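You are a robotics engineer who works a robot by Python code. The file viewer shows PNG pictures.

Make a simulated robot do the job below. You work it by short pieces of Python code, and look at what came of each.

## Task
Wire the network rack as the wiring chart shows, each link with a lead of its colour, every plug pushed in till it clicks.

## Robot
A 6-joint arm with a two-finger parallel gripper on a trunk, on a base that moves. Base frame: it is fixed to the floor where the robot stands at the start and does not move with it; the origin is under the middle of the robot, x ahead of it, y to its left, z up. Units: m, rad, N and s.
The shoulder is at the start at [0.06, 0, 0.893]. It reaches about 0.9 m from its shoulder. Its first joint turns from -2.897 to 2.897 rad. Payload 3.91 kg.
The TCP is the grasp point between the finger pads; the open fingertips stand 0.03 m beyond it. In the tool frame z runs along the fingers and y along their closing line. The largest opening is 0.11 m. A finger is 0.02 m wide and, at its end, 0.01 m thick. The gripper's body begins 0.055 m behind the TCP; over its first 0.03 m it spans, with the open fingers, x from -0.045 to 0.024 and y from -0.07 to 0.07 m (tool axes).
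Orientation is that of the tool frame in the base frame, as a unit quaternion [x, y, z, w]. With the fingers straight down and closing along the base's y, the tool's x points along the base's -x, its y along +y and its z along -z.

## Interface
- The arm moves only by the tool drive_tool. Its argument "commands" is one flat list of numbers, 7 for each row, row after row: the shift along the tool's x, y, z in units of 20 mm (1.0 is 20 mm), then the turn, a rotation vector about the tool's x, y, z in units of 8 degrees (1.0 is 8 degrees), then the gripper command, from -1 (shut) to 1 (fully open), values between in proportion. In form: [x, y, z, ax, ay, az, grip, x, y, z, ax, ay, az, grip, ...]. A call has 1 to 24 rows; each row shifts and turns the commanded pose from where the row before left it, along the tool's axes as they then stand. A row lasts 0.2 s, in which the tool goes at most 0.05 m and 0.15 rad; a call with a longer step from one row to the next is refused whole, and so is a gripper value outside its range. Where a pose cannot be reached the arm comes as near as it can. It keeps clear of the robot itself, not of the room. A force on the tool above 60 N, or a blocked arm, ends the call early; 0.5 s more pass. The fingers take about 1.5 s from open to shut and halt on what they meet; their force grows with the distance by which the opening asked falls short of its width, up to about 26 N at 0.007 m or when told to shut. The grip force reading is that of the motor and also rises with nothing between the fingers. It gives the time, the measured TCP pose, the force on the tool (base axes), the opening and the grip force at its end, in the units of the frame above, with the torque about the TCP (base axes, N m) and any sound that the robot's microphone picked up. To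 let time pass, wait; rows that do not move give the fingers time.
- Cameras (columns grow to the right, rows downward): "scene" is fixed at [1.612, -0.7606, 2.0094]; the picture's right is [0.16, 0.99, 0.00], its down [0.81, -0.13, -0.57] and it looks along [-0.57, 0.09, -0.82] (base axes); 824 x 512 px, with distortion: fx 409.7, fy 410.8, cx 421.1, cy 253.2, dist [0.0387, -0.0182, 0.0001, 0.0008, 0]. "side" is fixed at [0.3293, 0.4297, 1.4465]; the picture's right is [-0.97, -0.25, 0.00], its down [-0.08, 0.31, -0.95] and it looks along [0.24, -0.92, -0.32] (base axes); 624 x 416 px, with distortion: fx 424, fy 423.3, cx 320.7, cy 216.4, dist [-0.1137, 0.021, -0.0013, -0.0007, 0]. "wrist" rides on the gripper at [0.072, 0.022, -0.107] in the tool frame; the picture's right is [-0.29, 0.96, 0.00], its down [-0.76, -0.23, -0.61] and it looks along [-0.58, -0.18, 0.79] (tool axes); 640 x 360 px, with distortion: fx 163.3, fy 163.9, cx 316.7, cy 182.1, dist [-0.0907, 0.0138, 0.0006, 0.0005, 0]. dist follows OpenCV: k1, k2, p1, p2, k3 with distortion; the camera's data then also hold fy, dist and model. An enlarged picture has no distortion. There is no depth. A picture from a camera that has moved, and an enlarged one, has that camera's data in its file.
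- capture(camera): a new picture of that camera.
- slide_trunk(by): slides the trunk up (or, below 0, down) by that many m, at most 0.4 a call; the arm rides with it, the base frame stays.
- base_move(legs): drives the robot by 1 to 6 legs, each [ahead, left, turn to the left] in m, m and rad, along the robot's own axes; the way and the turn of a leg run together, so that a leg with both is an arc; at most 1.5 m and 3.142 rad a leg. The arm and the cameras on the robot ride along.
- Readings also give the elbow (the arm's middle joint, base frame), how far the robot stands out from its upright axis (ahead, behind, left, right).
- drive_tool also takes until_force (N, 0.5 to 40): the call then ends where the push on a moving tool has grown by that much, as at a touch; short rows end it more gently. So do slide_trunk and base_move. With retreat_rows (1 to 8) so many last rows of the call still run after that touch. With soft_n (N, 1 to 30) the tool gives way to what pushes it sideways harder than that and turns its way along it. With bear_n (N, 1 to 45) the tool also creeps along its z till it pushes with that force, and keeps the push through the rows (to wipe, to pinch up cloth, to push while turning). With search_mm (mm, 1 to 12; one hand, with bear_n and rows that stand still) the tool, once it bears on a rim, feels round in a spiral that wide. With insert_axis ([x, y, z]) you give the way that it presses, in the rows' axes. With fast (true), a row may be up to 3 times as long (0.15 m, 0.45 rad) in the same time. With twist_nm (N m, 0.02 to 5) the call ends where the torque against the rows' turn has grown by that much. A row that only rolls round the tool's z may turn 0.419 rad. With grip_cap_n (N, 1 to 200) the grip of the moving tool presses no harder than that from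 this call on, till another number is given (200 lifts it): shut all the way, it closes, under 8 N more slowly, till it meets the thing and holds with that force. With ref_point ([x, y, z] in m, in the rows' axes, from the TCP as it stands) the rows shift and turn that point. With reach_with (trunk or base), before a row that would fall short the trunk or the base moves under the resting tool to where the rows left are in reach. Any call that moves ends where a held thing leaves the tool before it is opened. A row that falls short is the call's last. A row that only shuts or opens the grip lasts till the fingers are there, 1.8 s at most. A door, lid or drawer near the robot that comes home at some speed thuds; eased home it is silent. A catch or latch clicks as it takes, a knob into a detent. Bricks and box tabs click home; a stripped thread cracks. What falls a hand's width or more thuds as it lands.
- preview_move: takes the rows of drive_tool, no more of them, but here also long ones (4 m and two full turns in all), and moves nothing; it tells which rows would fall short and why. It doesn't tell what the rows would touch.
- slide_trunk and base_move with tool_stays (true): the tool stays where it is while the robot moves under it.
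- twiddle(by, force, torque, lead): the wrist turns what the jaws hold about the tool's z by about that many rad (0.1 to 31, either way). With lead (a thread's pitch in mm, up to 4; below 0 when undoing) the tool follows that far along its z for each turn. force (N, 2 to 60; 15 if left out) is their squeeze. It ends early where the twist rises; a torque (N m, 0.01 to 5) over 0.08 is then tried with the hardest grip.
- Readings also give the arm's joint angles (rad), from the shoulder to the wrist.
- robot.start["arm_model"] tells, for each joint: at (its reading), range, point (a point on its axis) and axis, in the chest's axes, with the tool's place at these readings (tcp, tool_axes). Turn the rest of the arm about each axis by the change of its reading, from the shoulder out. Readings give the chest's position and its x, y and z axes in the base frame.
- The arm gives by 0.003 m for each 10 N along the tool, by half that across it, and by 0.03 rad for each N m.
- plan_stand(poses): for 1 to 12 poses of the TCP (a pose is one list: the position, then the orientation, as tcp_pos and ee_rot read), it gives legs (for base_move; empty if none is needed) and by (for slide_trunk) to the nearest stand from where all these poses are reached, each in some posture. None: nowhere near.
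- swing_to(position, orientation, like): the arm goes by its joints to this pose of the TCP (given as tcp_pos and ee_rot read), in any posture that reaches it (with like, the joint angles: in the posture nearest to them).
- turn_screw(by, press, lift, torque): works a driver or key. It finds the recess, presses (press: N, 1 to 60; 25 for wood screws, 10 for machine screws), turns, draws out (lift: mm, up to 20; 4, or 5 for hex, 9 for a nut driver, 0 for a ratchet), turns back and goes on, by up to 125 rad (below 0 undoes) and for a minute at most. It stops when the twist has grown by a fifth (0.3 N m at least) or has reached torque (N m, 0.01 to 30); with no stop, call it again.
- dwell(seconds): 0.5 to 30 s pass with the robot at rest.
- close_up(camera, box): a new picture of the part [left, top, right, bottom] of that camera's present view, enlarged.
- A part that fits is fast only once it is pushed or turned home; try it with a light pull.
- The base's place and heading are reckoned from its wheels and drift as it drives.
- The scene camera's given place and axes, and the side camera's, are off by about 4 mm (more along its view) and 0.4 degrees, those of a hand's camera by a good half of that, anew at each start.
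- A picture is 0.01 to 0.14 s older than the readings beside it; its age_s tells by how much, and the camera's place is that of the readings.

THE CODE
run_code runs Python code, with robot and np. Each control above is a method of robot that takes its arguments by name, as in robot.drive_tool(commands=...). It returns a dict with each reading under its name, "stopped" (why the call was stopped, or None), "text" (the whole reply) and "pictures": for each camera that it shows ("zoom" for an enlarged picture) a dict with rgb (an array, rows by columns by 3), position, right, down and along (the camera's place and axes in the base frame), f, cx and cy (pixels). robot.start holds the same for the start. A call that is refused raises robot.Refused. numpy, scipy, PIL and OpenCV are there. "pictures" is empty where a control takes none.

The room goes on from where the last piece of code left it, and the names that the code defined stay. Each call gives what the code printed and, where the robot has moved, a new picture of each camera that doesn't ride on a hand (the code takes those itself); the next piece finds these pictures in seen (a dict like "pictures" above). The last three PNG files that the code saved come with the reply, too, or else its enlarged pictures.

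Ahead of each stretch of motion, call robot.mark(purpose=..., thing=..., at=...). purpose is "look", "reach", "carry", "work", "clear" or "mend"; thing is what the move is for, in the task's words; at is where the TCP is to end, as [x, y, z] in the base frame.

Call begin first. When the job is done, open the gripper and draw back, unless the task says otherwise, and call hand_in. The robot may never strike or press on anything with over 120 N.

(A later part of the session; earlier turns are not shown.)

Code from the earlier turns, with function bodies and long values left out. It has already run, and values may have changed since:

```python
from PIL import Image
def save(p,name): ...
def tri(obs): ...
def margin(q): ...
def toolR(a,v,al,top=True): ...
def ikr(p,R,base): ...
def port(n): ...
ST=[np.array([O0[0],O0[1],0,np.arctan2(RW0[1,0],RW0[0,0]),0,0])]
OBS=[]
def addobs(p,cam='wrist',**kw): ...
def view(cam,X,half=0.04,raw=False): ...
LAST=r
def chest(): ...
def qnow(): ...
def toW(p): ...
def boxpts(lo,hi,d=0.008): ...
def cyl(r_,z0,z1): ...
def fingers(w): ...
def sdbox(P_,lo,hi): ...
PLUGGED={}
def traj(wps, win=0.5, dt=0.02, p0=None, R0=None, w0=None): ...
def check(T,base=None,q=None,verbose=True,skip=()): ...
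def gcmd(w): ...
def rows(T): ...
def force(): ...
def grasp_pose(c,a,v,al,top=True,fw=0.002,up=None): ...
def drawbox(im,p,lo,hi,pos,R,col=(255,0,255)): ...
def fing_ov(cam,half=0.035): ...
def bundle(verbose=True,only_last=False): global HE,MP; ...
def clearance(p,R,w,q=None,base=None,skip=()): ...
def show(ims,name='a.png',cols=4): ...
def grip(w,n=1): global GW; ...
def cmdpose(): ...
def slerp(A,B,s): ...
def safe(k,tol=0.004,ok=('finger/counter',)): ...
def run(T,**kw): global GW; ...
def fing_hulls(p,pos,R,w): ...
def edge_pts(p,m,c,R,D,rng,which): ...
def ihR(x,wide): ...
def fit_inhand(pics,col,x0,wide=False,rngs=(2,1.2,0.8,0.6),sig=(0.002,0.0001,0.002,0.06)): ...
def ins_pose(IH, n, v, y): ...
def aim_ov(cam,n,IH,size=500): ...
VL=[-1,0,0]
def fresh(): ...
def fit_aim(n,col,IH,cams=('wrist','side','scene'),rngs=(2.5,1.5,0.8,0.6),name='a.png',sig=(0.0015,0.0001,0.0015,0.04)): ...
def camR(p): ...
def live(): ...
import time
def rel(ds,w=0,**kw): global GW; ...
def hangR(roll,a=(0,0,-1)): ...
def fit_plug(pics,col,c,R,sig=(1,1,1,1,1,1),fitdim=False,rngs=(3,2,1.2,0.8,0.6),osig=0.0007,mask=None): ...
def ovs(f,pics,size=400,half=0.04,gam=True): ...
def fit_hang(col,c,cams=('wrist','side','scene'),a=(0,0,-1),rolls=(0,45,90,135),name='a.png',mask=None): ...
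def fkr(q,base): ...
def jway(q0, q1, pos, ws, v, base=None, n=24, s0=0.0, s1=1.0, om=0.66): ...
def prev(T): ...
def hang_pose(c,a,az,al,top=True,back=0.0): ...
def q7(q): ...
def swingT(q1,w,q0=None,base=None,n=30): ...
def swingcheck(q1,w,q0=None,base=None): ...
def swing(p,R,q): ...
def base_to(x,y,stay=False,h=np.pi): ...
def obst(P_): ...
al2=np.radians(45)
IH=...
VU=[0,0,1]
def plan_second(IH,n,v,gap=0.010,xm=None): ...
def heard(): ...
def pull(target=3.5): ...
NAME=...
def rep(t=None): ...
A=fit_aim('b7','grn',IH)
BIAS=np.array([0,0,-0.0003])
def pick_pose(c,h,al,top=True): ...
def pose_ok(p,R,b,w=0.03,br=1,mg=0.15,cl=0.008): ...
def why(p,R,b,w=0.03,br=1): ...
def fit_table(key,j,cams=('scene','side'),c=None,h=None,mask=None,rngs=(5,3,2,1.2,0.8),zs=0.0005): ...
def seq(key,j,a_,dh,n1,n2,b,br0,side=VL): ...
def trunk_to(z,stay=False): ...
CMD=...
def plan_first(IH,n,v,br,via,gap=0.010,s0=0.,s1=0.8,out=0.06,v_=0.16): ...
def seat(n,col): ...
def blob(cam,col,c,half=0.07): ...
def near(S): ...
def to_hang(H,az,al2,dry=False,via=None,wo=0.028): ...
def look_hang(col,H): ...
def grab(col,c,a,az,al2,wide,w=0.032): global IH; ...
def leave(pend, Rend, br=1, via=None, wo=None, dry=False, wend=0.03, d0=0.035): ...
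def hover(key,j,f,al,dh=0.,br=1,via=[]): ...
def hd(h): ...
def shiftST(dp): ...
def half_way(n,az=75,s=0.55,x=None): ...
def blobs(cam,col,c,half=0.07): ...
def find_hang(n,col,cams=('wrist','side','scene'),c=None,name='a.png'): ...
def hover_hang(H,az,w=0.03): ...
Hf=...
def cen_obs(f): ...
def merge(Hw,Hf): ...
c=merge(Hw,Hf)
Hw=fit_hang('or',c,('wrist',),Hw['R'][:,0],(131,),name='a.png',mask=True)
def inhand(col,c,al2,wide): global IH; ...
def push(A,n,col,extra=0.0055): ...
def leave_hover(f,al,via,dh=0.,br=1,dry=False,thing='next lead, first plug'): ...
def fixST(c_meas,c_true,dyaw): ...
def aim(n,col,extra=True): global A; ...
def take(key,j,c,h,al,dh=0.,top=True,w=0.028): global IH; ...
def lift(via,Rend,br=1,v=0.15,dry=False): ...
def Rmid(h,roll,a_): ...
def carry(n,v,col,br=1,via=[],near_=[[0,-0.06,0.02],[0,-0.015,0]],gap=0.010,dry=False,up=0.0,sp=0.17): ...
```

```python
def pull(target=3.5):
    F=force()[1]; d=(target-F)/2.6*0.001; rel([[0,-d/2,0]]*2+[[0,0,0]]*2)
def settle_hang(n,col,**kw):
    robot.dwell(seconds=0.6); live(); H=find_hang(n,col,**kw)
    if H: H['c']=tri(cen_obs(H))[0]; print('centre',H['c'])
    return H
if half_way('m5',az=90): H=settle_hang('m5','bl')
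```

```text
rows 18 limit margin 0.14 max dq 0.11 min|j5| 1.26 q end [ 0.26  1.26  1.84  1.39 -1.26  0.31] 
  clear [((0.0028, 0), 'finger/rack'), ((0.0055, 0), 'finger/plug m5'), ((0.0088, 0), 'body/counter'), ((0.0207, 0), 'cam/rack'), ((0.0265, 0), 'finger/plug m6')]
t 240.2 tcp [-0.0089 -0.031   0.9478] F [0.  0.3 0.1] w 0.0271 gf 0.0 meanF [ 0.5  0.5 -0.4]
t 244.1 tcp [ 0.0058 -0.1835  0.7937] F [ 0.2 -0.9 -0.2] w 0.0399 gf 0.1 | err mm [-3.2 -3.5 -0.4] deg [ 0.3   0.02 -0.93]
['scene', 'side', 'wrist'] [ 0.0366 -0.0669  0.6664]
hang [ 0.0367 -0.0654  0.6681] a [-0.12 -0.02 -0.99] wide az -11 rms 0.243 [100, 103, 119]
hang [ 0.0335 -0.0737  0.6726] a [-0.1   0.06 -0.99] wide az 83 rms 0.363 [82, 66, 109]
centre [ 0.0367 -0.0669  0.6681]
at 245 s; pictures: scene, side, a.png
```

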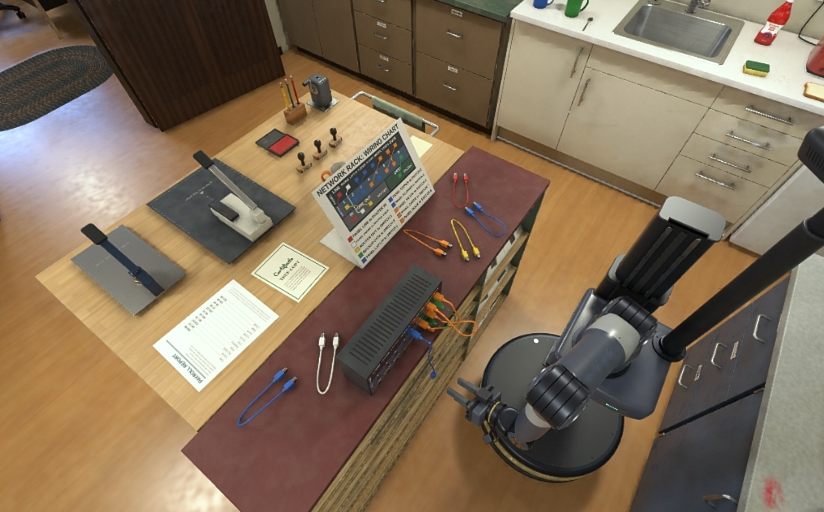

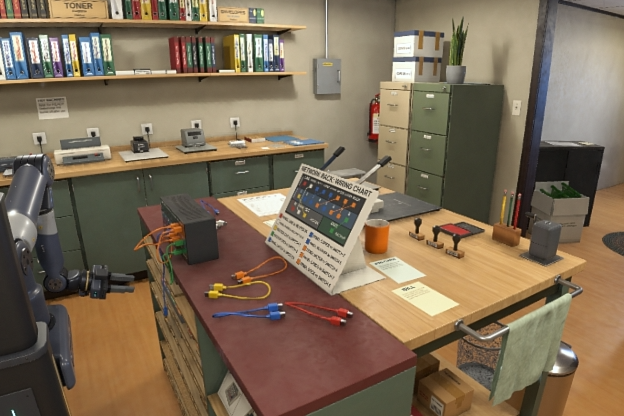

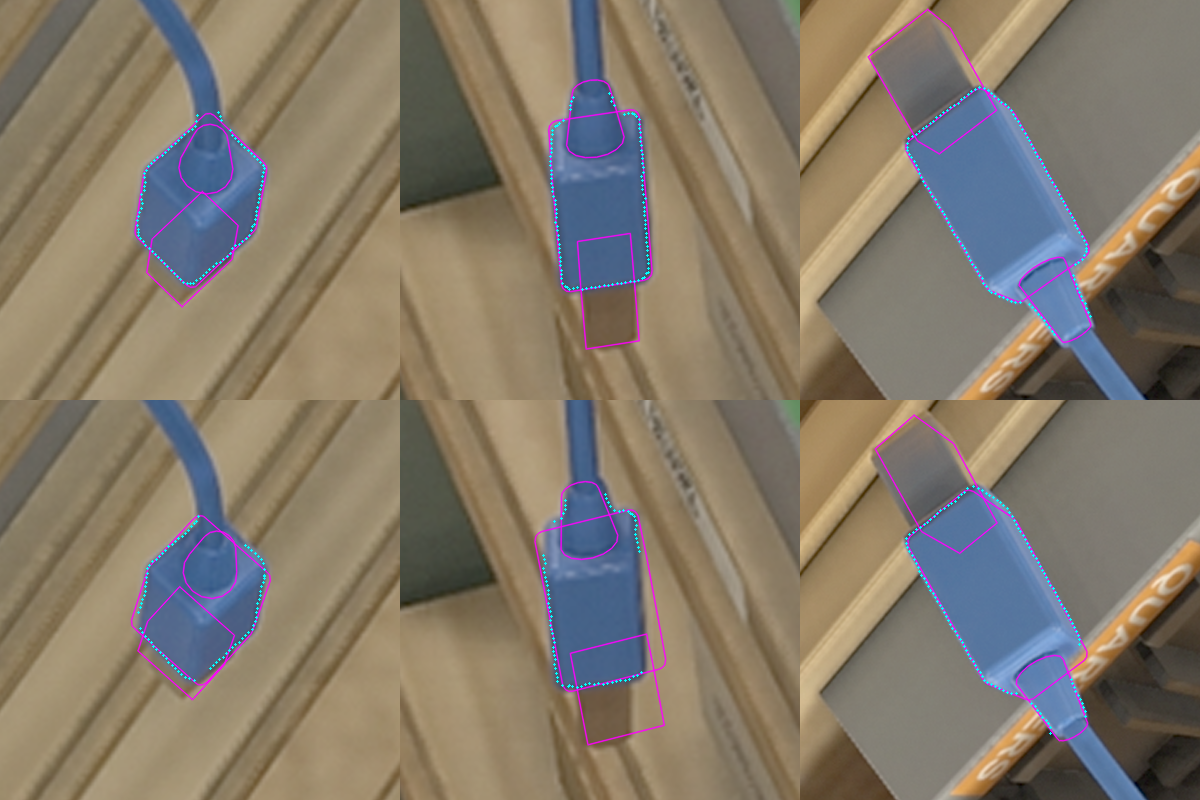

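```python
def fetch(col,H,az,wide,w=0.031):
    global Hw,Hf,c
    if not hover_hang(H,az,w): return False
    Hw,Hf=look_hang(col,H); c=merge(Hw,Hf); Image.open('a.png').save('b.png')
    want=Hw['az']+(90 if wide else 0); d=(want-np.degrees(az)+90)%180-90; print('roll off by %.0f'%d)
    if np.linalg.norm(c-Hf['ct'])>0.006 or abs(d)>12: print('check first'); return False
    a=(Hw['R'][:,0]+Hf['R'][:,0])/2
    return grab(col,c,a,az+np.radians(d*0.6),al2,wide,w=w)
def second(n,v,col,**kw):
    T,pp,Ri=plan_second(IH,n,v,**kw); k=check(T)
    if not safe(k,0.003): print('not run'); return False
    robot.mark(purpose='carry',thing='second plug to '+NAME[n],at=toW(pp+[0,0.023,0])); run(T)
    if LAST['stopped']: return False
    aim(n,col); return True
if fetch('bl',H,np.radians(79),True) and IH['wide']:
    Image.open('a.png').save('c.png'); second('t5',VU,'bl')
```

```text
rows 7 limit margin 0.74 max dq 0.12 min|j5| 0.68 q end [ 0.62  1.21  1.79  1.16 -0.68 -0.03] 
  clear [((0.0516, 7), 'finger/counter'), ((0.0855, 7), 'body/counter'), ((0.1423, 7), 'body/rack'), ((0.1461, 7), 'body/plug b7'), ((0.1569, 2), 'finger/rack')]
t 246.5 tcp [ 0.0334 -0.1224  0.7205] F [ 0.6 -0.1  0.8] w 0.0315 gf 0.0 | err mm [ 0.6 -4.4 -0.4] deg [-0.51  0.28  0.14]
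hang [ 0.0367 -0.0668  0.6667] a [-0.09 -0.02 -1.  ] wide az -11 rms 0.333 [102, 101]
hang [ 0.0357 -0.0686  0.6688] a [-0.11 -0.02 -0.99] wide az -14 rms 0.079 [105]
fixed [ 0.037  -0.067   0.6674] [array([ 0.7, -0.3]), array([0.6, 0.5])] merged [ 0.0362 -0.0666  0.6678] shift [-0.8  0.4  0.4]
roll off by -3
rows 7 limit margin 0.75 max dq 0.04 min|j5| 0.67 q end [ 0.68  1.31  1.66  1.18 -0.67 -0.1 ] 
  clear [((0.0194, 7), 'finger/counter'), ((0.0533, 7), 'body/counter'), ((0.1273, 7), 'forearm/counter'), ((0.1396, 4), 'body/rack'), ((0.147, 4), 'body/plug b7')]
t 249.0 tcp [ 0.0331 -0.0864  0.6865] F [ 0.5  0.6 -0.1] w 0.0315 gf 0.0 | err mm [-0.6 -0.2 -0.5] deg [0.03 0.2  0.29]
t 249.9 tcp [ 0.0332 -0.0861  0.6864] F [0.2 0.1 0.3] w 0.0148 gf 26.7 meanF [ 0.2  0.1 -0. ]
prior [-0.9  0.  25.9]
in hand mm [-0.06 -0.41 26.37] deg 44.7 cam offsets [ 0.  -0.   0.   0.3 -0.  -0.9  2.1  0.   0.2] [14, 18, 39]
rows 30 limit margin 0.66 max dq 0.10 min|j5| 0.62 q end [ 0.73  0.49  1.76  2.02 -0.62  1.69] 
  clear [((0.0208, 0), 'finger/counter'), ((0.0254, 30), 'finger/rack'), ((0.0316, 30), 'finger/plug m5'), ((0.0375, 30), 'finger/plug m6'), ((0.0515, 0), 'body/counter')]
t 256.8 tcp [ 0.0201 -0.0548  1.0096] F [ 0.2 -0.2 -0.6] w 0.0149 gf 26.7 | err mm [ 0.7 -1.1 -0.2] deg [ 0.18 -0.3   0.52]
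aim: tip-port mm [  2.7 -10.    1.5] nose dir [-0.007  1.    -0.007] wide dir [1.    0.007 0.011] | in hand [ 1.6 -0.2 24.2] 44.3 | tool corr [0.9 1.3 0.6] [-0.07 -0.18 -0.05] ['t2', 'm2', 't3', 'm3', 't4', 'm4', 't5', 't6'] [24, 26, 58]
aim: tip-port mm [  2.7 -10.    1.7] nose dir [-0.007  1.     0.005] wide dir [1.    0.007 0.011] | in hand [ 1.6 -0.2 24.2] 44.9 | tool corr [0.5 0.6 0.2] [-0.01 -0.15 -0.04] ['m1', 't2', 'm2', 't3', 'm3', 't4', 'm4', 't5', 't6', 'b1', 'b2', 'b3'] [24, 27, 58]
at 257 s; pictures: scene, side, c.png, a.png, b.png
```

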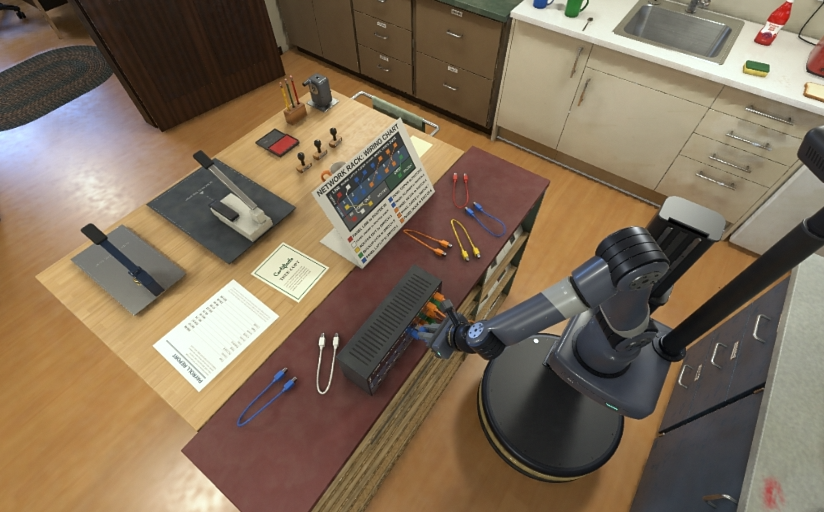

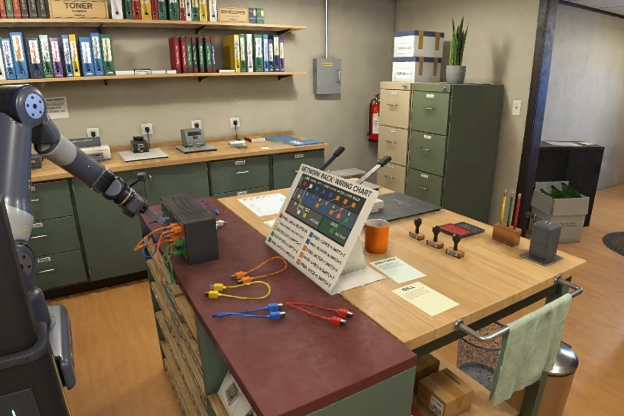

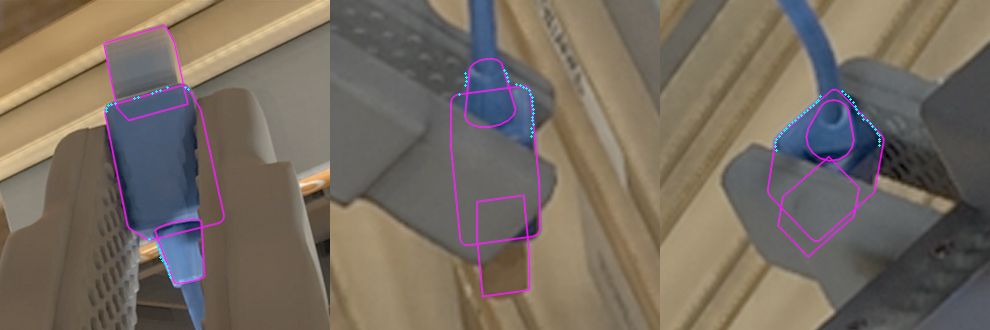

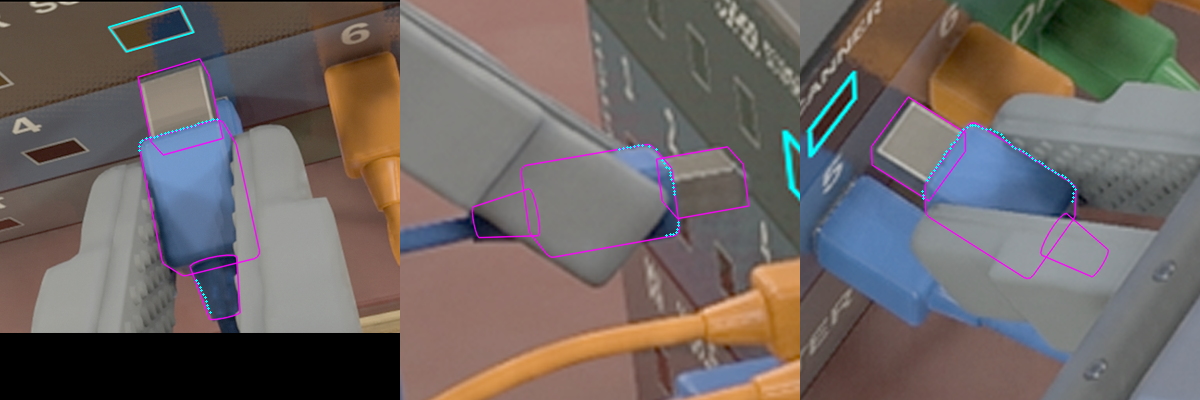

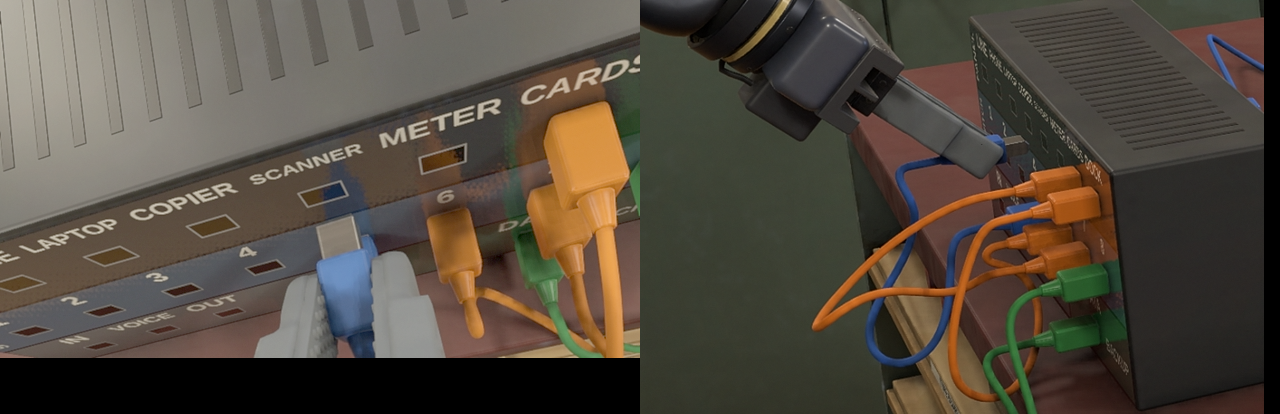

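```python
def register(p=None):
    p=p or A['pv']; OBS[:]=[o for o in OBS if not(o[0]=='wrist' and o[2]==len(ST)-1)]; old=ST[-1].copy()
    n=addobs(p['raw'],pth=0.45,sth=0.85)[0]
    if n: OBS[-1][3]=[f for f in OBS[-1][3] if f[0] not in PLUGGED]
    if n>=10: bundle(False,True); print('registered on',n,'change',np.round((ST[-1]-old)*1000,1))
pv5=A['pv']; seat('t5','bl'); register(pv5)
fo=[fit_table('orB',j) for j in(0,1)]
for j in(0,1):
  for a_,dh in[(45,0),(50,0),(45,9),(50,9)]:
    p,R=pick_pose(fo[j]['c'],fo[j]['h']+np.radians(dh),np.radians(a_))
    print(j,a_,dh,why(p,R,(0.36,-0.41,np.pi,1.12),br=0),'|',why(p,R,(0.33,-0.41,np.pi,1.05),br=0),'|',why(p,R,(0.15,-0.38,np.pi,1.14),br=1))
```

```text
t 259.8 tcp [ 0.0181 -0.0329  1.0094] F [ -0.4 -13.    1.6] w 0.0149 gf 25.2 | err mm [-0.7 -7.9  2.6] deg [-0.21 -0.03 -0.19]
   > heard: snap
t 260.7 tcp [ 0.0181 -0.0331  1.009 ] F [1.  0.6 2.2] w 0.0149 gf 25.6 meanF [0.9 1.6 3. ]
aim: tip-port mm [-0.1 13.5  1.1] nose dir [-0.005  0.999  0.046] wide dir [1.    0.005 0.009] | in hand [ 1.3 -0.4 25.3] 46.9 | tool corr [1.4 1.2 1. ] [ 0.02 -0.14 -0.02] ['t4'] [14, 13, 34]
SEATED t5 PANEL SCANNER
registered on 15 change [ 1.   0.2  0.2 -1.   0.   0.8]
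orB 0 ('scene', 'side') [0.3266 0.1076 0.8892] heading -84.8 rms 0.19 [54, 36]
orB 1 ('scene', 'side') [0.3644 0.1115 0.8895] heading -86.8 rms 0.26 [56, 54]
0 45 0 [ 1.59  1.53  0.29 -0.09  2.11 -0.12] m-0.10 body/counter 0.036 | [ 1.63  1.41  0.31 -0.13  2.19 -0.18] m-0.19 body/counter 0.036 | [ 1.9   1.62  0.16  2.81 -2.08  2.67] m-0.07 body/counter 0.036
0 50 0 [ 1.59  1.43  0.46 -0.08  1.95 -0.11] m0.06 body/counter 0.043 | [ 1.64  1.32  0.46 -0.11  2.05 -0.17] m-0.04 body/counter 0.043 | [ 1.91  1.5   0.36  2.85 -1.92  2.71] m0.01 body/counter 0.043
0 45 9 [ 1.55  1.5   0.34 -0.18  2.06 -0.25] m-0.06 body/counter 0.036 | [ 1.6   1.38  0.37 -0.23  2.14 -0.32] m-0.13 body/counter 0.036 | [ 1.87  1.54  0.32  2.74 -1.96  2.58] m0.05 body/counter 0.036
0 50 9 [ 1.56  1.41  0.49 -0.16  1.92 -0.23] m0.09 body/counter 0.043 | [ 1.6   1.3   0.51 -0.2   2.01 -0.3 ] m0.00 body/counter 0.043 | [ 1.88  1.45  0.47  2.78 -1.82  2.61] m0.08 body/counter 0.043
1 45 0 [ 1.65  1.57  0.2  -0.12  2.15 -0.16] m-0.14 body/counter 0.036 | [ 1.69  1.47  0.2  -0.16  2.25 -0.23] m-0.24 body/counter 0.036 | far
1 50 0 [ 1.65  1.46  0.4  -0.1   1.98 -0.15] m0.03 body/counter 0.043 | [ 1.7   1.36  0.38 -0.14  2.09 -0.21] m-0.08 body/counter 0.043 | [ 1.96  1.64  0.08  2.82 -2.05  2.63] m-0.05 body/counter 0.043
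1 45 9 [ 1.61  1.54  0.27 -0.21  2.1  -0.29] m-0.09 body/counter 0.036 | [ 1.66  1.43  0.28 -0.26  2.18 -0.36] m-0.17 body/counter 0.036 | [ 1.92  1.69  0.01  2.69 -2.1   2.48] m-0.09 body/counter 0.036
1 50 9 [ 1.62  1.44  0.44 -0.18  1.94 -0.27] m0.07 body/counter 0.043 | [ 1.67  1.33  0.44 -0.22  2.04 -0.34] m-0.03 body/counter 0.043 | [ 1.94  1.55  0.27  2.76 -1.92  2.54] m0.09 body/counter 0.043
at 261 s; pictures: scene, side, a.png
```

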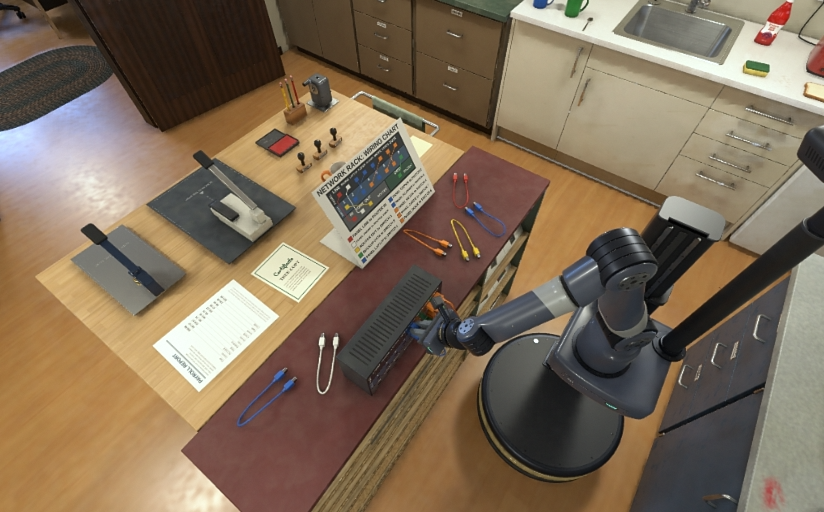

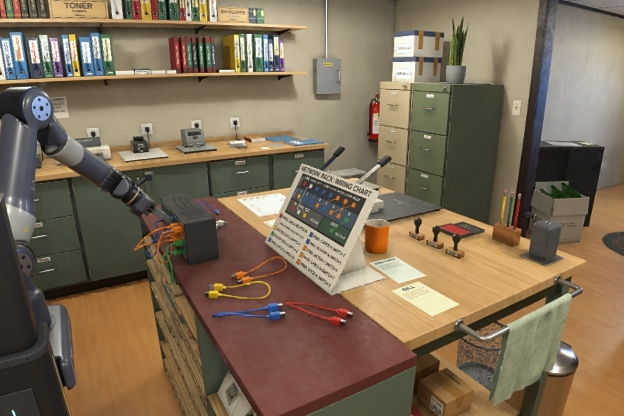

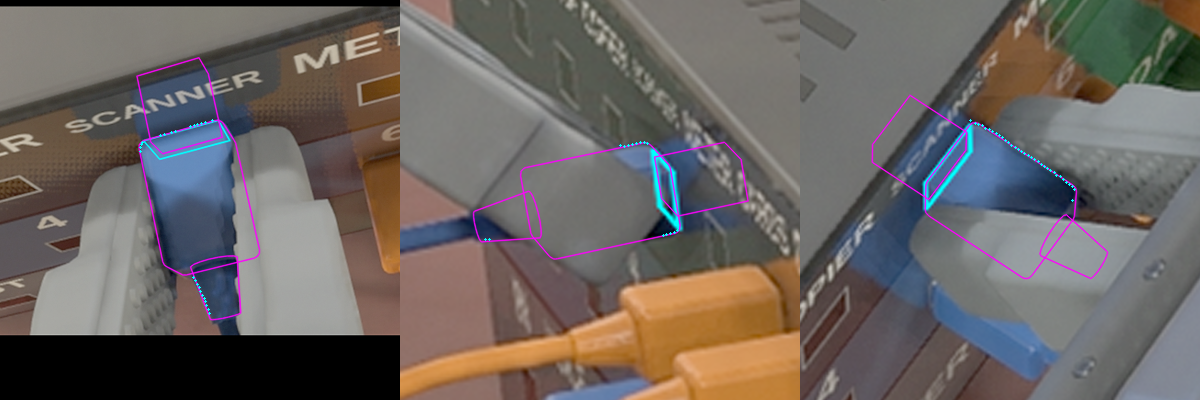

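```python
def scan(f,als,dhs,bxs,bys,bzs,brs=(0,1),top=6,dzs=(0,0.04,0.07)):
    out=[]
    for a_ in als:
      for dh in dhs:
        p,R=pick_pose(f['c'],f['h']+np.radians(dh),np.radians(a_))
        for bx in bxs:
          for by in bys:
            for bz in bzs:
              S=[ikr(p+[0,0,d],R,(bx,by,np.pi,bz)) for d in dzs]
              if all(S):
                for br in brs: out.append((round(min(margin(s[br]) for s in S),2),br,a_,dh,round(bx,2),by,bz,np.round(S[0][br],2)))
    for br in brs:
        for o in sorted([o for o in out if o[1]==br],key=lambda o:-o[0])[:top]: print(o)
for j in(0,1): print(j); scan(fo[j],(50,53),(0,8),np.arange(0.0,0.7,0.03),(-0.38,),(1.14,),top=4)
```

```text
0
(np.float64(0.21), 0, 53, 8, np.float64(0.24), -0.38, 1.14, array([ 1.75,  1.34,  0.7 , -0.25,  1.71, -0.37]))
(np.float64(0.21), 0, 53, 8, np.float64(0.27), -0.38, 1.14, array([ 1.71,  1.32,  0.73, -0.22,  1.7 , -0.32]))
(np.float64(0.21), 0, 53, 8, np.float64(0.3), -0.38, 1.14, array([ 1.66,  1.31,  0.75, -0.19,  1.69, -0.28]))
(np.float64(0.21), 0, 53, 8, np.float64(0.33), -0.38, 1.14, array([ 1.61,  1.31,  0.77, -0.16,  1.7 , -0.24]))
(np.float64(0.1), 1, 53, 8, np.float64(0.09), -0.38, 1.14, array([ 1.97,  1.5 ,  0.33,  2.77, -1.83,  2.51]))
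(np.float64(0.07), 1, 50, 8, np.float64(0.15), -0.38, 1.14, array([ 1.88,  1.46,  0.46,  2.79, -1.83,  2.62]))
(np.float64(0.07), 1, 53, 8, np.float64(0.12), -0.38, 1.14, array([ 1.93,  1.45,  0.45,  2.79, -1.79,  2.57]))
(np.float64(0.06), 1, 50, 8, np.float64(0.12), -0.38, 1.14, array([ 1.92,  1.5 ,  0.36,  2.76, -1.87,  2.56]))
1
(np.float64(0.19), 0, 53, 8, np.float64(0.3), -0.38, 1.14, array([ 1.72,  1.34,  0.69, -0.21,  1.72, -0.32]))
(np.float64(0.19), 0, 53, 8, np.float64(0.33), -0.38, 1.14, array([ 1.68,  1.33,  0.71, -0.18,  1.72, -0.27]))
(np.float64(0.19), 0, 53, 8, np.float64(0.36), -0.38, 1.14, array([ 1.63,  1.32,  0.73, -0.15,  1.72, -0.23]))
(np.float64(0.19), 0, 53, 8, np.float64(0.39), -0.38, 1.14, array([ 1.58,  1.32,  0.74, -0.13,  1.72, -0.18]))
(np.float64(0.06), 1, 53, 8, np.float64(0.15), -0.38, 1.14, array([ 1.95,  1.49,  0.36,  2.8 , -1.84,  2.57]))
(np.float64(0.05), 1, 50, 8, np.float64(0.18), -0.38, 1.14, array([ 1.9 ,  1.5 ,  0.37,  2.8 , -1.88,  2.62]))
(np.float64(0.04), 1, 53, 8, np.float64(0.18), -0.38, 1.14, array([ 1.9 ,  1.45,  0.46,  2.82, -1.8 ,  2.63]))
(np.float64(0.03), 1, 50, 8, np.float64(0.21), -0.38, 1.14, array([ 1.85,  1.46,  0.46,  2.83, -1.85,  2.67]))
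at 261 s; pictures: none, as the robot has not moved
```

```python
al=np.radians(52); dh=np.radians(5); f=fo[0]; pg,Rg=pick_pose(f['c'],f['h']+dh,al); b1=(0.33,-0.385,chest()[2],1.14)
p0,R0=live(); wo=0.029
Tr=traj([(p0-R0[:,2]*0.025,R0,wo,0.07),(p0-R0[:,2]*0.06+[0.0,-0.01,0],R0,wo,0.12)],w0=wo,win=0.3); k=check(Tr)
Rs=toolR(hd(np.degrees(f['h'])+5),VU,np.radians(65)); ps=pg+[0,-0.05,0.12]; qa=ikr(ps,Rs,b1)[0]; print(qa); swingcheck(qa,0.03,k['q'],b1)
IHt=dict(x=np.array([-0.002,0,0.028,al]))
for b in[(0.33,-0.45,np.pi,1.14),(0.30,-0.46,np.pi,1.14),(0.30,-0.46,np.pi,1.05)]:
    pp,Ri=ins_pose(IHt,'m4',VL,-0.0126); print(why(pp,Ri,b,0.013,0),why(pp+[0,-0.08,0.02],Ri,b,0.013,0),'|',why(*ins_pose(dict(x=np.array([0,0,0.028,al2])),'t6',VU,-0.035),b,0.015))
```

```text
rows 5 limit margin 0.75 max dq 0.05 min|j5| 0.60 q end [ 0.66  0.37  1.78  2.11 -0.72  1.61] 
  clear [((0.0023, 0), 'finger/rack'), ((0.006, 1), 'finger/plug t5'), ((0.0261, 0), 'finger/plug m5'), ((0.0261, 0), 'finger/plug m6'), ((0.0405, 0), 'finger/plug t7')]
[ 1.6304  0.871   1.1718 -0.1041  1.5236 -0.2208]
swing [((-0.001, 25), 'finger/rack'), ((0.062, 22), 'body/rack'), ((0.103, 25), 'finger/plug t8'), ((0.112, 0), 'finger/plug t5')]
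[[-0.018  0.012  1.117]
 [-0.057  0.085  1.143]
 [-0.079  0.13   1.15 ]
 [-0.074  0.151  1.131]
 [-0.033  0.155  1.09 ]
 [ 0.048  0.143  1.042]
 [ 0.162  0.116  1.007]
 [ 0.293  0.074  1.001]]
[ 0.56  1.44  0.98 -1.31  1.8  -2.27] m0.21 finger/rack 0.002 [ 0.43  1.33  1.18 -1.17  1.85 -2.15] m0.16 finger/plug m5 0.063 | [ 0.87  0.59  2.    1.38 -0.49  2.33] m0.65 finger/plug t7 0.013
[ 0.6   1.4   1.07 -1.33  1.76 -2.22] m0.25 finger/rack 0.002 [ 0.47  1.3   1.28 -1.2   1.8  -2.09] m0.21 finger/plug m5 0.063 | [ 0.96  0.58  2.03  1.24 -0.44  2.4 ] m0.60 finger/plug t7 0.013
[ 0.6   1.2   1.18 -1.35  1.78 -2.31] m0.23 finger/rack 0.002 [ 0.47  1.09  1.37 -1.22  1.84 -2.21] m0.16 finger/plug m5 0.063 | [ 0.96  0.33  1.98  1.89 -0.44  1.68] m0.67 finger/plug t7 0.013
at 261 s; pictures: none, as the robot has not moved
```

```python
def cross(pend,Rend,br,via,tail=[],w=0.03,dry=False,b=None,start=None,sp=0.2,tol=0.01):
    b=b or chest(); p0,R0,q0=start or (*live(),qnow()); q0=min(ikr(p0,R0,b),key=lambda s:np.abs(s-q0).sum()); q1=ikr(pend,Rend,b)[br]; n=30
    W=jway(q0,q1,[p0]+via+[pend],(w,w),sp,b,n,om=0.7); j5=q0[4]+(q1[4]-q0[4])*np.arange(1,n+1)/n; sg_=np.sign(q0[4])
    i0=int(np.sum(j5*sg_>0.27)); i1=int(np.sum(j5*sg_>-0.33)); ok=True; qs=q0; T1=None
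    if i0>=2: T1=traj(W[:i0],p0=p0,R0=R0,w0=w,win=0.4); k1=check(T1,b,q0); ok=safe(k1,tol); qs=k1['q'] if k1 else q0
    ps,Rs=W[min(i1,n-1)][:2]; qa=ikr(ps,Rs,b)[br]; ok&=swingcheck(qa,w,qs,b)>0.025
    T2=None
    if W[i1+1:]+tail: T2=traj(W[i1+1:]+tail,p0=ps,R0=Rs,w0=w,win=0.4); ok&=safe(check(T2,b,qa),tol)
    if dry or not ok: print('ok' if ok else 'NOT OK'); return False
    if T1:
        run(T1)
        if LAST['stopped']: return False
    if swingcheck(qa,w)<0.02: return False
    swing(ps,Rs,qa); CMD[:]=[]
    if T2 and not LAST['stopped']: run(T2)
    return not LAST['stopped']
def swingcheck(q1,w,q0=None,base=None):
    base=base or chest(); T,Qs=swingT(q1,w,q0,base); worst={}
    for i,((p,R,_),q) in enumerate(zip(T,Qs)):
        for k_,d in clearance(p,R,w,q,base).items():
            if d<worst.get(k_,(9,))[0]: worst[k_]=(round(d,3),i)
    print('swing',sorted([(v,k_) for k_,v in worst.items()])[:3],np.round([T[i][0] for i in(0,15,-1)],3).tolist()); return min(v[0] for v in worst.values())
via=[[0.12,0.0,1.15],[0.26,0.03,1.13]]; pe=pg+[0,-0.01,0.075]; tail=[(pg+[0,0,0.04],Rg,0.028,0.1)]
cross(pe,Rg,0,via,tail,dry=True,b=b1,start=(*fkr(k['q'],b1),k['q']))
```

```text
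rows 7 limit margin 0.60 max dq 0.09 min|j5| 0.29 q end [ 0.92  0.18  2.05  1.74 -0.29  1.31] 
  clear [((0.0897, 0), 'finger/rack'), ((0.1122, 0), 'finger/plug t5'), ((0.1246, 7), 'finger/plug t7'), ((0.1375, 7), 'finger/plug t8'), ((0.1426, 7), 'body/rack')]
swing [((0.083, 29), 'finger/rack'), ((0.109, 28), 'finger/plug t8'), ((0.114, 0), 'finger/plug t5')] [[0.058, -0.004, 1.145], [0.114, 0.024, 1.152], [0.179, 0.013, 1.142]]
rows 21 limit margin 0.20 max dq 0.10 min|j5| 0.38 q end [ 1.61  1.27  0.72 -0.14  1.8  -0.21] 
  clear [((0.0413, 21), 'finger/counter'), ((0.0819, 1), 'finger/rack'), ((0.0861, 21), 'body/counter'), ((0.0905, 21), 'forearm/chart'), ((0.0998, 21), 'body/rack')]
ok
at 261 s; pictures: none, as the robot has not moved
```

```python
robot.mark(purpose='clear',thing='blue plug in PANEL SCANNER',at=toW(Tr[-1][0])); grip(wo); run(Tr)
robot.mark(purpose='reach',thing='last orange lead, first plug',at=toW(pg))
trunk_to(1.14); base_to(0.33,-0.385)
if cross(pe,Rg,0,via,tail): take('orB',0,f['c'],f['h'],al,dh)
save(view('side',[0.08,-0.06,0.93],0.12),'b.png')
```

```text
t 261.5 tcp [ 0.0181 -0.0323  1.0064] F [ 0.2  0.3 -0.3] w 0.0289 gf 0.1 meanF [0.4 0.8 0.7]
t 262.9 tcp [ 0.0178 -0.0867  1.0512] F [ 0.1 -0.3  0.1] w 0.0289 gf 0.1 | err mm [-0.6 -2.8  2.2] deg [-0.37  0.33  0.05]
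t 264.6 tcp [ 0.0179 -0.0871  1.1398] F [-0.6 -0.9  0.2] w 0.0289 gf 0.0
t 265.9 tcp [-0.0184 -0.0105  1.1394] F [-0.9 -0.3  0.7] w 0.0289 gf 0.0
  base [ 0.329 -0.384  3.13   1.139] q [ 0.656  0.36   1.784  2.131 -0.717  1.599]
rows 7 limit margin 0.60 max dq 0.09 min|j5| 0.29 q end [ 0.92  0.18  2.05  1.75 -0.29  1.3 ] 
  clear [((0.0891, 0), 'finger/rack'), ((0.1114, 0), 'finger/plug t5'), ((0.1244, 7), 'finger/plug t7'), ((0.137, 7), 'finger/plug t8'), ((0.1423, 7), 'body/rack')]
swing [((0.083, 29), 'finger/rack'), ((0.109, 29), 'finger/plug t8'), ((0.114, 0), 'finger/plug t5')] [[0.058, -0.004, 1.144], [0.114, 0.024, 1.152], [0.179, 0.013, 1.142]]
rows 21 limit margin 0.20 max dq 0.10 min|j5| 0.38 q end [ 1.61  1.26  0.73 -0.14  1.8  -0.21] 
  clear [((0.0413, 21), 'finger/counter'), ((0.0819, 1), 'finger/rack'), ((0.0861, 21), 'body/counter'), ((0.0905, 21), 'forearm/chart'), ((0.0998, 21), 'body/rack')]
t 267.8 tcp [ 0.0576 -0.0059  1.1445] F [-0.  -0.3  1.1] w 0.0299 gf 0.1 | err mm [-0.8 -1.6  0.2] deg [0.12 0.18 0.09]
swing [((0.083, 29), 'finger/rack'), ((0.109, 29), 'finger/plug t8'), ((0.116, 0), 'finger/plug t5')] [[0.057, -0.005, 1.146], [0.114, 0.024, 1.153], [0.179, 0.012, 1.142]]
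t 269.6 tcp [0.1796 0.0125 1.1414] F [ 0.1 -0.7 -0.2] w 0.0299 gf 0.1 | err mm [ 0.8 -0.1 -0.2] deg [-0.02 -0.02 -0.02]
  q [1.508 0.122 2.089 1.154 0.382 0.801]
t 274.4 tcp [0.3226 0.1233 0.9513] F [ 0.6 -1.  -0.4] w 0.0284 gf 0.1 | err mm [-1.1 -0.5 -1.1] deg [ 0.16  0.07 -0.34]
orB 0 ('wrist',) [0.3244 0.1058 0.8892] heading -85.1 rms 0.19 [67]
drift mm [-2.2 -1.8  0. ] deg -0.3
rows 7 limit margin 0.22 max dq 0.02 min|j5| 1.73 q end [ 1.61  1.33  0.73 -0.14  1.73 -0.2 ] 
  clear [((0.0008, 7), 'finger/counter'), ((0.0457, 7), 'body/counter'), ((0.0709, 7), 'forearm/chart'), ((0.0839, 7), 'body/chart'), ((0.0996, 7), 'body/rack')]
t 277.2 tcp [0.3249 0.1236 0.9148] F [-0.8  0.6 -0.6] w 0.0284 gf 0.1 | err mm [ 1.3 -0.2  2.8] deg [ 0.16  0.07 -0.05]
t 278.0 tcp [0.3249 0.1235 0.9149] F [ 1.1  0.1 -0.4] w 0.0127 gf 25.6 meanF [0.2 0.1 0.1]
prior [-2.   0.  28.9]
in hand mm [-1.07 -0.02 29.25] deg 52.1 cam offsets [ 0.  -0.   0.   0.   0.2 -0.1 -1.5  0.1 -0.4] [24, 36, 11]
at 278 s; pictures: scene, side, a.png, b.png
```

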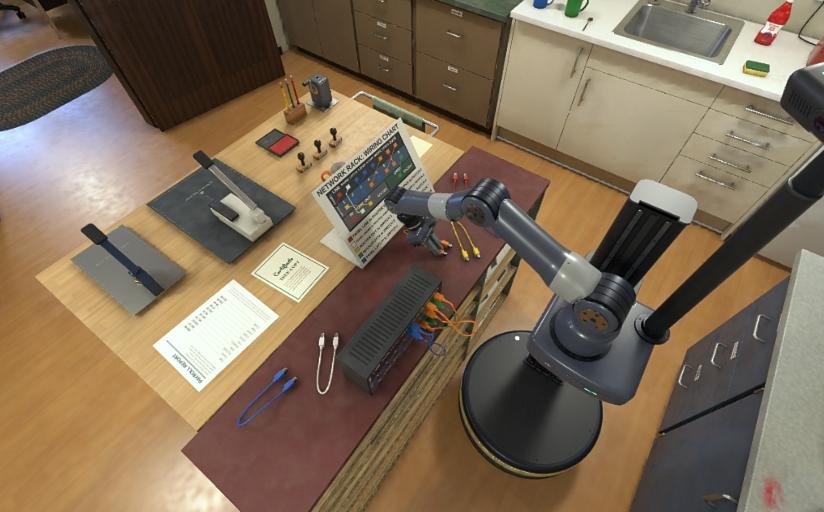

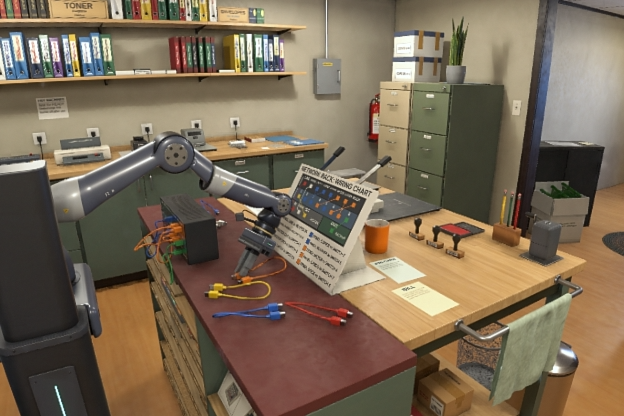

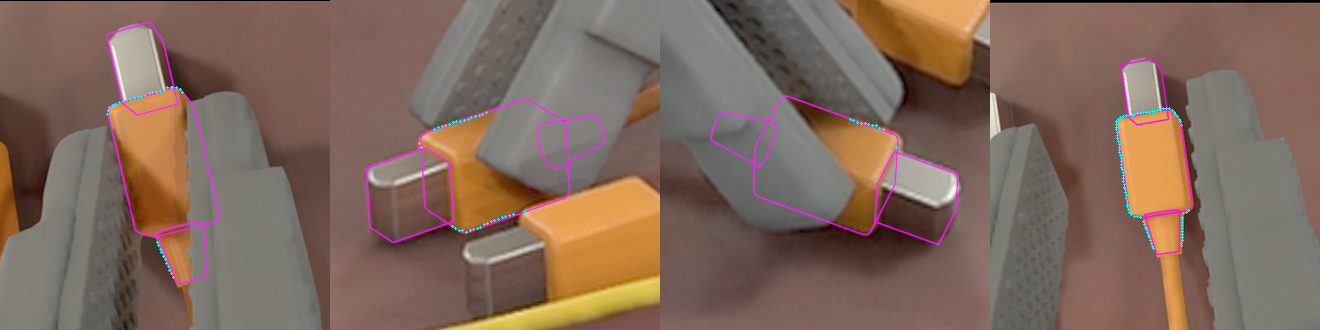

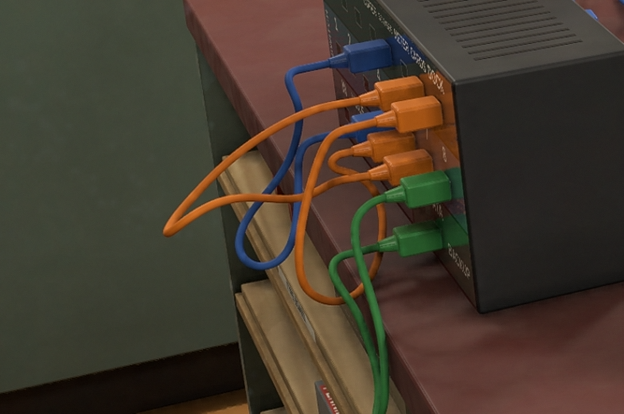

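```python
robot.mark(purpose='carry',thing='orange lead, first plug to SWITCH 4',at=toW(port('m4')+[-0.025,-0.03,0]))
if lift([[0.335,0.11,1.12],[0.33,0.10,1.26],[0.24,0.05,1.375]],Rmid(0,25,50),br=0):
    base_to(0.31,-0.455)
    carry('m4',VL,'or',br=0,via=[[0.1,-0.08,1.375],[-0.04,-0.125,1.35],[-0.05,-0.13,1.15]])
```

```text
rows 21 limit margin -0.32 max dq 0.10 min|j5| 1.74 q end [ 1.24  0.64  0.64 -0.77  2.33 -1.82] 
  clear [((0.002, 0), 'finger/counter'), ((0.0464, 0), 'body/counter'), ((0.0704, 0), 'forearm/chart'), ((0.0838, 0), 'body/chart'), ((0.1003, 3), 'body/rack')]
not run
at 278 s; pictures: none, as the robot has not moved
```

```python
def liftq(via,qw,v=0.15,dry=False):
    p0,R0=live(); b=chest(); st=p0+[0,0,0.04]; q0=near(ikr(st,R0,b))
    W=jway(q0,np.r_[q0[:3],qw],[st]+via,(0,0),v,om=0.68,n=18)
    T=traj([(st,R0,0,0.1)]+W,win=0.5); k=check(T)
    if dry or not safe(k): print('not run'); return False
    run(T); return not LAST['stopped']
if liftq([[0.335,0.11,1.12],[0.33,0.10,1.26],[0.24,0.04,1.385]],[-0.7,1.7,-1.3]):
    base_to(0.31,-0.455)
    carry('m4',VL,'or',br=0,via=[[0.1,-0.08,1.385],[-0.04,-0.125,1.36],[-0.05,-0.13,1.15]])
```

```text
rows 21 limit margin 0.22 max dq 0.07 min|j5| 1.70 q end [ 1.17  0.25  1.11 -0.7   1.7  -1.3 ] 
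  clear [((0.002, 0), 'finger/counter'), ((0.0464, 0), 'body/counter'), ((0.0704, 0), 'forearm/chart'), ((0.0838, 0), 'body/chart'), ((0.1001, 3), 'body/rack')]
t 283.2 tcp [0.2434 0.0366 1.3869] F [-0.2  0.1  0.3] w 0.0127 gf 25.8 | err mm [ 3.4 -3.4  1.9] deg [ 0.32  0.34 -0.34]
t 284.6 tcp [ 0.2165 -0.0352  1.3863] F [-0.5 -0.7 -0.2] w 0.0127 gf 26.1
  base [ 0.308 -0.454  3.137  1.139] q [ 1.175  0.237  1.115 -0.698  1.698 -1.3  ]
rows 29 limit margin 0.19 max dq 0.09 min|j5| 1.69 q end [ 0.54  1.39  1.11 -1.28  1.78 -2.18] 
  clear [((0.0178, 29), 'body/counter'), ((0.0259, 29), 'finger/rack'), ((0.0294, 29), 'finger/plug m5'), ((0.04, 29), 'finger/plug t5'), ((0.0443, 29), 'cam/rack')]
t 291.9 tcp [-0.041  -0.0528  0.9481] F [ 0.3 -0.1  0.1] w 0.0127 gf 26.0 | err mm [ 1.7 -0.6  0.9] deg [-0.14  0.22  0.22]
aim: tip-port mm [ 0.6 -8.7  0.1] nose dir [-0.013  1.    -0.002] wide dir [-1.    -0.013  0.002] | in hand [-1. -0. 29.] 52.8 | tool corr [-0.9 -0.1 -0.9] [ 0.23 -0.04 -0.14] ['m2', 't3', 'm3', 't4', 'm4', 'b3'] [24, 52, 33]
aim: tip-port mm [ 0.9 -8.8  0.2] nose dir [-0.002  1.    -0.001] wide dir [-1.    -0.002  0.002] | in hand [-1.  -0.  29.1] 52.1 | tool corr [-0.5  0.  -0.4] [ 0.21 -0.03 -0.14] ['m2', 't3', 'm3', 't4', 'm4', 'b3'] [24, 53, 38]
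at 296 s; pictures: scene, side, a.png, b.png
```

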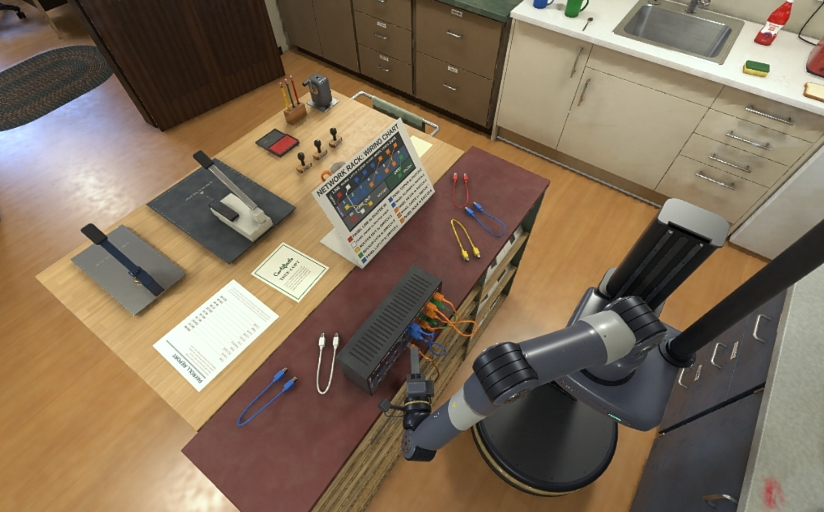

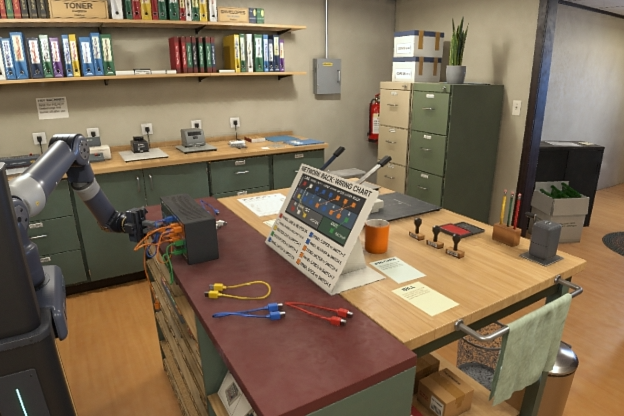

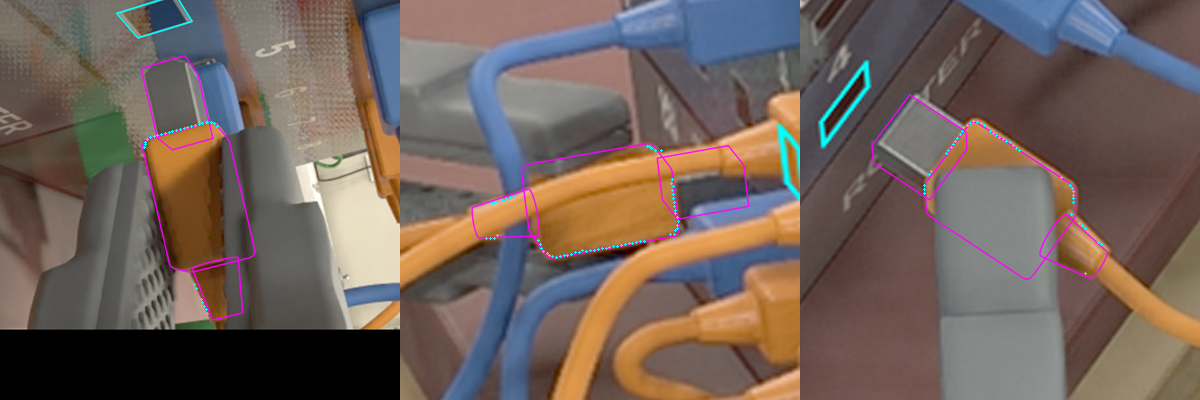

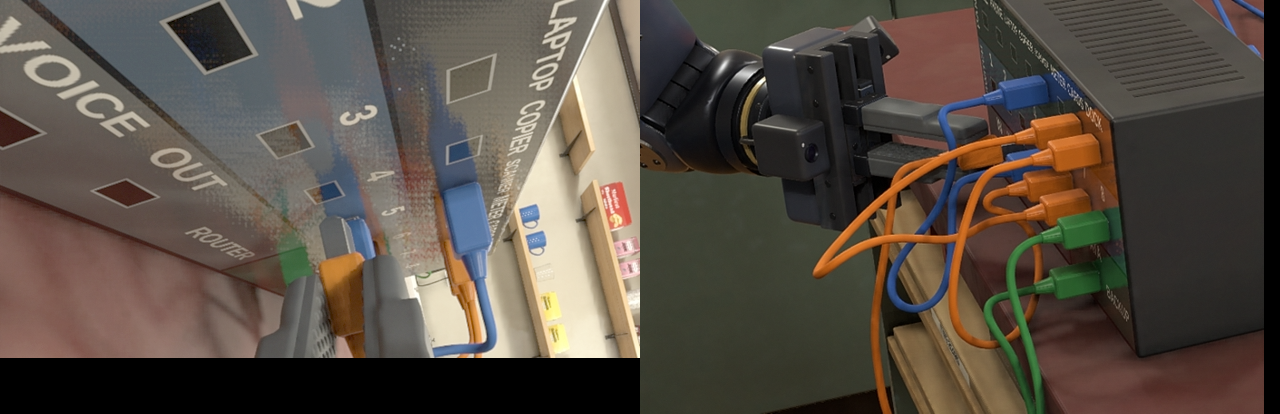

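```python
def cross(pend,Rend,br,via,tail=[],w=0.03,dry=False,b=None,start=None,sp=0.2,tol=0.01,release=False,thing=None):
    b=b or chest(); pa_,Ra_,q0=start or (*live(),qnow()); p0,R0=pa_,Ra_; head=[]; w0=w; qq=q0
    if release:
        w0=LAST['gripper_width']+0.014; p0=pa_-R0[:,2]*0.035+[0,-0.02,0]; head=[(pa_-R0[:,2]*0.018,R0,w0,0.05),(p0,R0,w0,0.12)]
    q0=min(ikr(p0,R0,b),key=lambda s:np.abs(s-q0).sum()); q1=ikr(pend,Rend,b)[br]; n=30
    W=jway(q0,q1,[p0]+via+[pend],(w0,w),sp,b,n,om=0.7); j5=q0[4]+(q1[4]-q0[4])*np.arange(1,n+1)/n; sg_=np.sign(q0[4])
    i0=int(np.sum(j5*sg_>0.27)); i1=min(n-1,int(np.sum(j5*sg_>-0.33))); ok=True; qs=q0; T1=None
    if n-i1<8 and not tail: i1=n-1
    if i0>=2 or head:
        T1=traj(head+W[:i0],p0=pa_,R0=Ra_,w0=w0,win=0.4); k1=check(T1,b,qq); ok=safe(k1,0.002 if release else tol,('finger/rack',) if release else ()); qs=k1['q'] if k1 else q0
    ps,Rs=W[i1][:2]; qa=ikr(ps,Rs,b)[br]; ok&=swingcheck(qa,w,qs,b)>0.025
    T2=None
    if W[i1+1:]+tail: T2=traj(W[i1+1:]+tail,p0=ps,R0=Rs,w0=w,win=0.4); ok&=safe(check(T2,b,qa),tol)
    if dry or not ok: print('ok' if ok else 'NOT OK'); return False
    if release: robot.mark(purpose='clear',thing='seated plug',at=toW(p0)); grip(w0)
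    if thing: robot.mark(purpose='reach',thing=thing,at=toW(pend))
    if T1:
        run(T1)
        if LAST['stopped']: return False
    if swingcheck(qa,w)<0.02: return False
    swing(ps,Rs,qa); CMD[:]=[]
    if T2 and not LAST['stopped']: run(T2)
    return not LAST['stopped']
def half_way_x(n,dry=False):
    pre,Ra=hang_pose(port(n)+[0.0,-0.07,-0.285],[0,0.05,-1],np.radians(70),al2,back=0.11); p0=live()[0]
    return cross(pre,Ra,1,[[pre[0]-0.03,-0.17,p0[2]-0.05]],w=0.04,release=True,thing='second plug of the lead',dry=dry)
if seat('m4','or') and half_way_x('m4'): H=settle_hang('m4','or')
```

```text
t 299.4 tcp [-0.0431 -0.0301  0.9476] F [ -3.7 -11.2  -3.6] w 0.0127 gf 25.8 | err mm [-1.2 -7.  -0.1] deg [-0.14 -0.39 -0.43]
   > heard: snap
t 300.2 tcp [-0.0429 -0.0303  0.9475] F [-0.7  3.2 -1.6] w 0.0127 gf 25.7 meanF [-1.1  2.2 -1.7]
aim: tip-port mm [-0.6 13.5 -0.1] nose dir [-0.012  1.    -0.004] wide dir [-1.    -0.012 -0.   ] | in hand [-0.9  0.1 28.7] 52.5 | tool corr [ 1.1 -0.5 -1.5] [0.1  0.21 0.05] ['m2', 't3', 'm3', 'b3'] [24, 9, 21]
SEATED m4 SWITCH 4
rows 27 limit margin 0.20 max dq 0.08 min|j5| 0.32 q end [ 0.78  0.93  1.75  0.4   0.32 -1.07] 
  clear [((0.0017, 0), 'finger/rack'), ((0.0043, 2), 'finger/plug m4'), ((0.0096, 0), 'body/counter'), ((0.0211, 0), 'cam/rack'), ((0.025, 0), 'finger/plug m5')]
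swing [((0.061, 7), 'body/counter'), ((0.073, 7), 'finger/counter'), ((0.082, 0), 'body/plug m4')] [[-0.076, -0.169, 0.865], [-0.13, -0.15, 0.797], [-0.053, -0.168, 0.755]]
t 302.9 tcp [-0.0428 -0.0324  0.9464] F [ 0.1 -0.1  0.9] w 0.0267 gf 0.1 meanF [-0.6  1.3 -0.8]
t 309.3 tcp [-0.0754 -0.172   0.8638] F [-0.5  0.5 -0.3] w 0.0339 gf 0.1 | err mm [ 0.4 -2.6 -1.2] deg [ 0.39  0.14 -0.51]
swing [((0.064, 8), 'body/counter'), ((0.075, 7), 'finger/counter'), ((0.086, 0), 'body/plug m4')] [[-0.077, -0.172, 0.864], [-0.128, -0.151, 0.798], [-0.052, -0.168, 0.756]]
t 311.5 tcp [-0.053  -0.1682  0.7554] F [0.  0.3 0.4] w 0.0339 gf 0.1 | err mm [-0.1 -0.4  0.7] deg [ 0.13  0.2  -0.39]
  q [ 0.384  1.401  1.576  1.663 -0.836 -0.19 ]
['scene', 'side', 'wrist'] [-0.0034 -0.059   0.6695]
hang [-0.0033 -0.0594  0.6724] a [ 0.08  0.03 -1.  ] wide az 143 rms 0.239 [87, 103, 95]
hang [-0.0056 -0.0625  0.6747] a [ 0.05  0.07 -1.  ] wide az 53 rms 0.385 [77, 105, 92]
centre [-0.0032 -0.0585  0.6715]
at 312 s; pictures: scene, side, a.png
```

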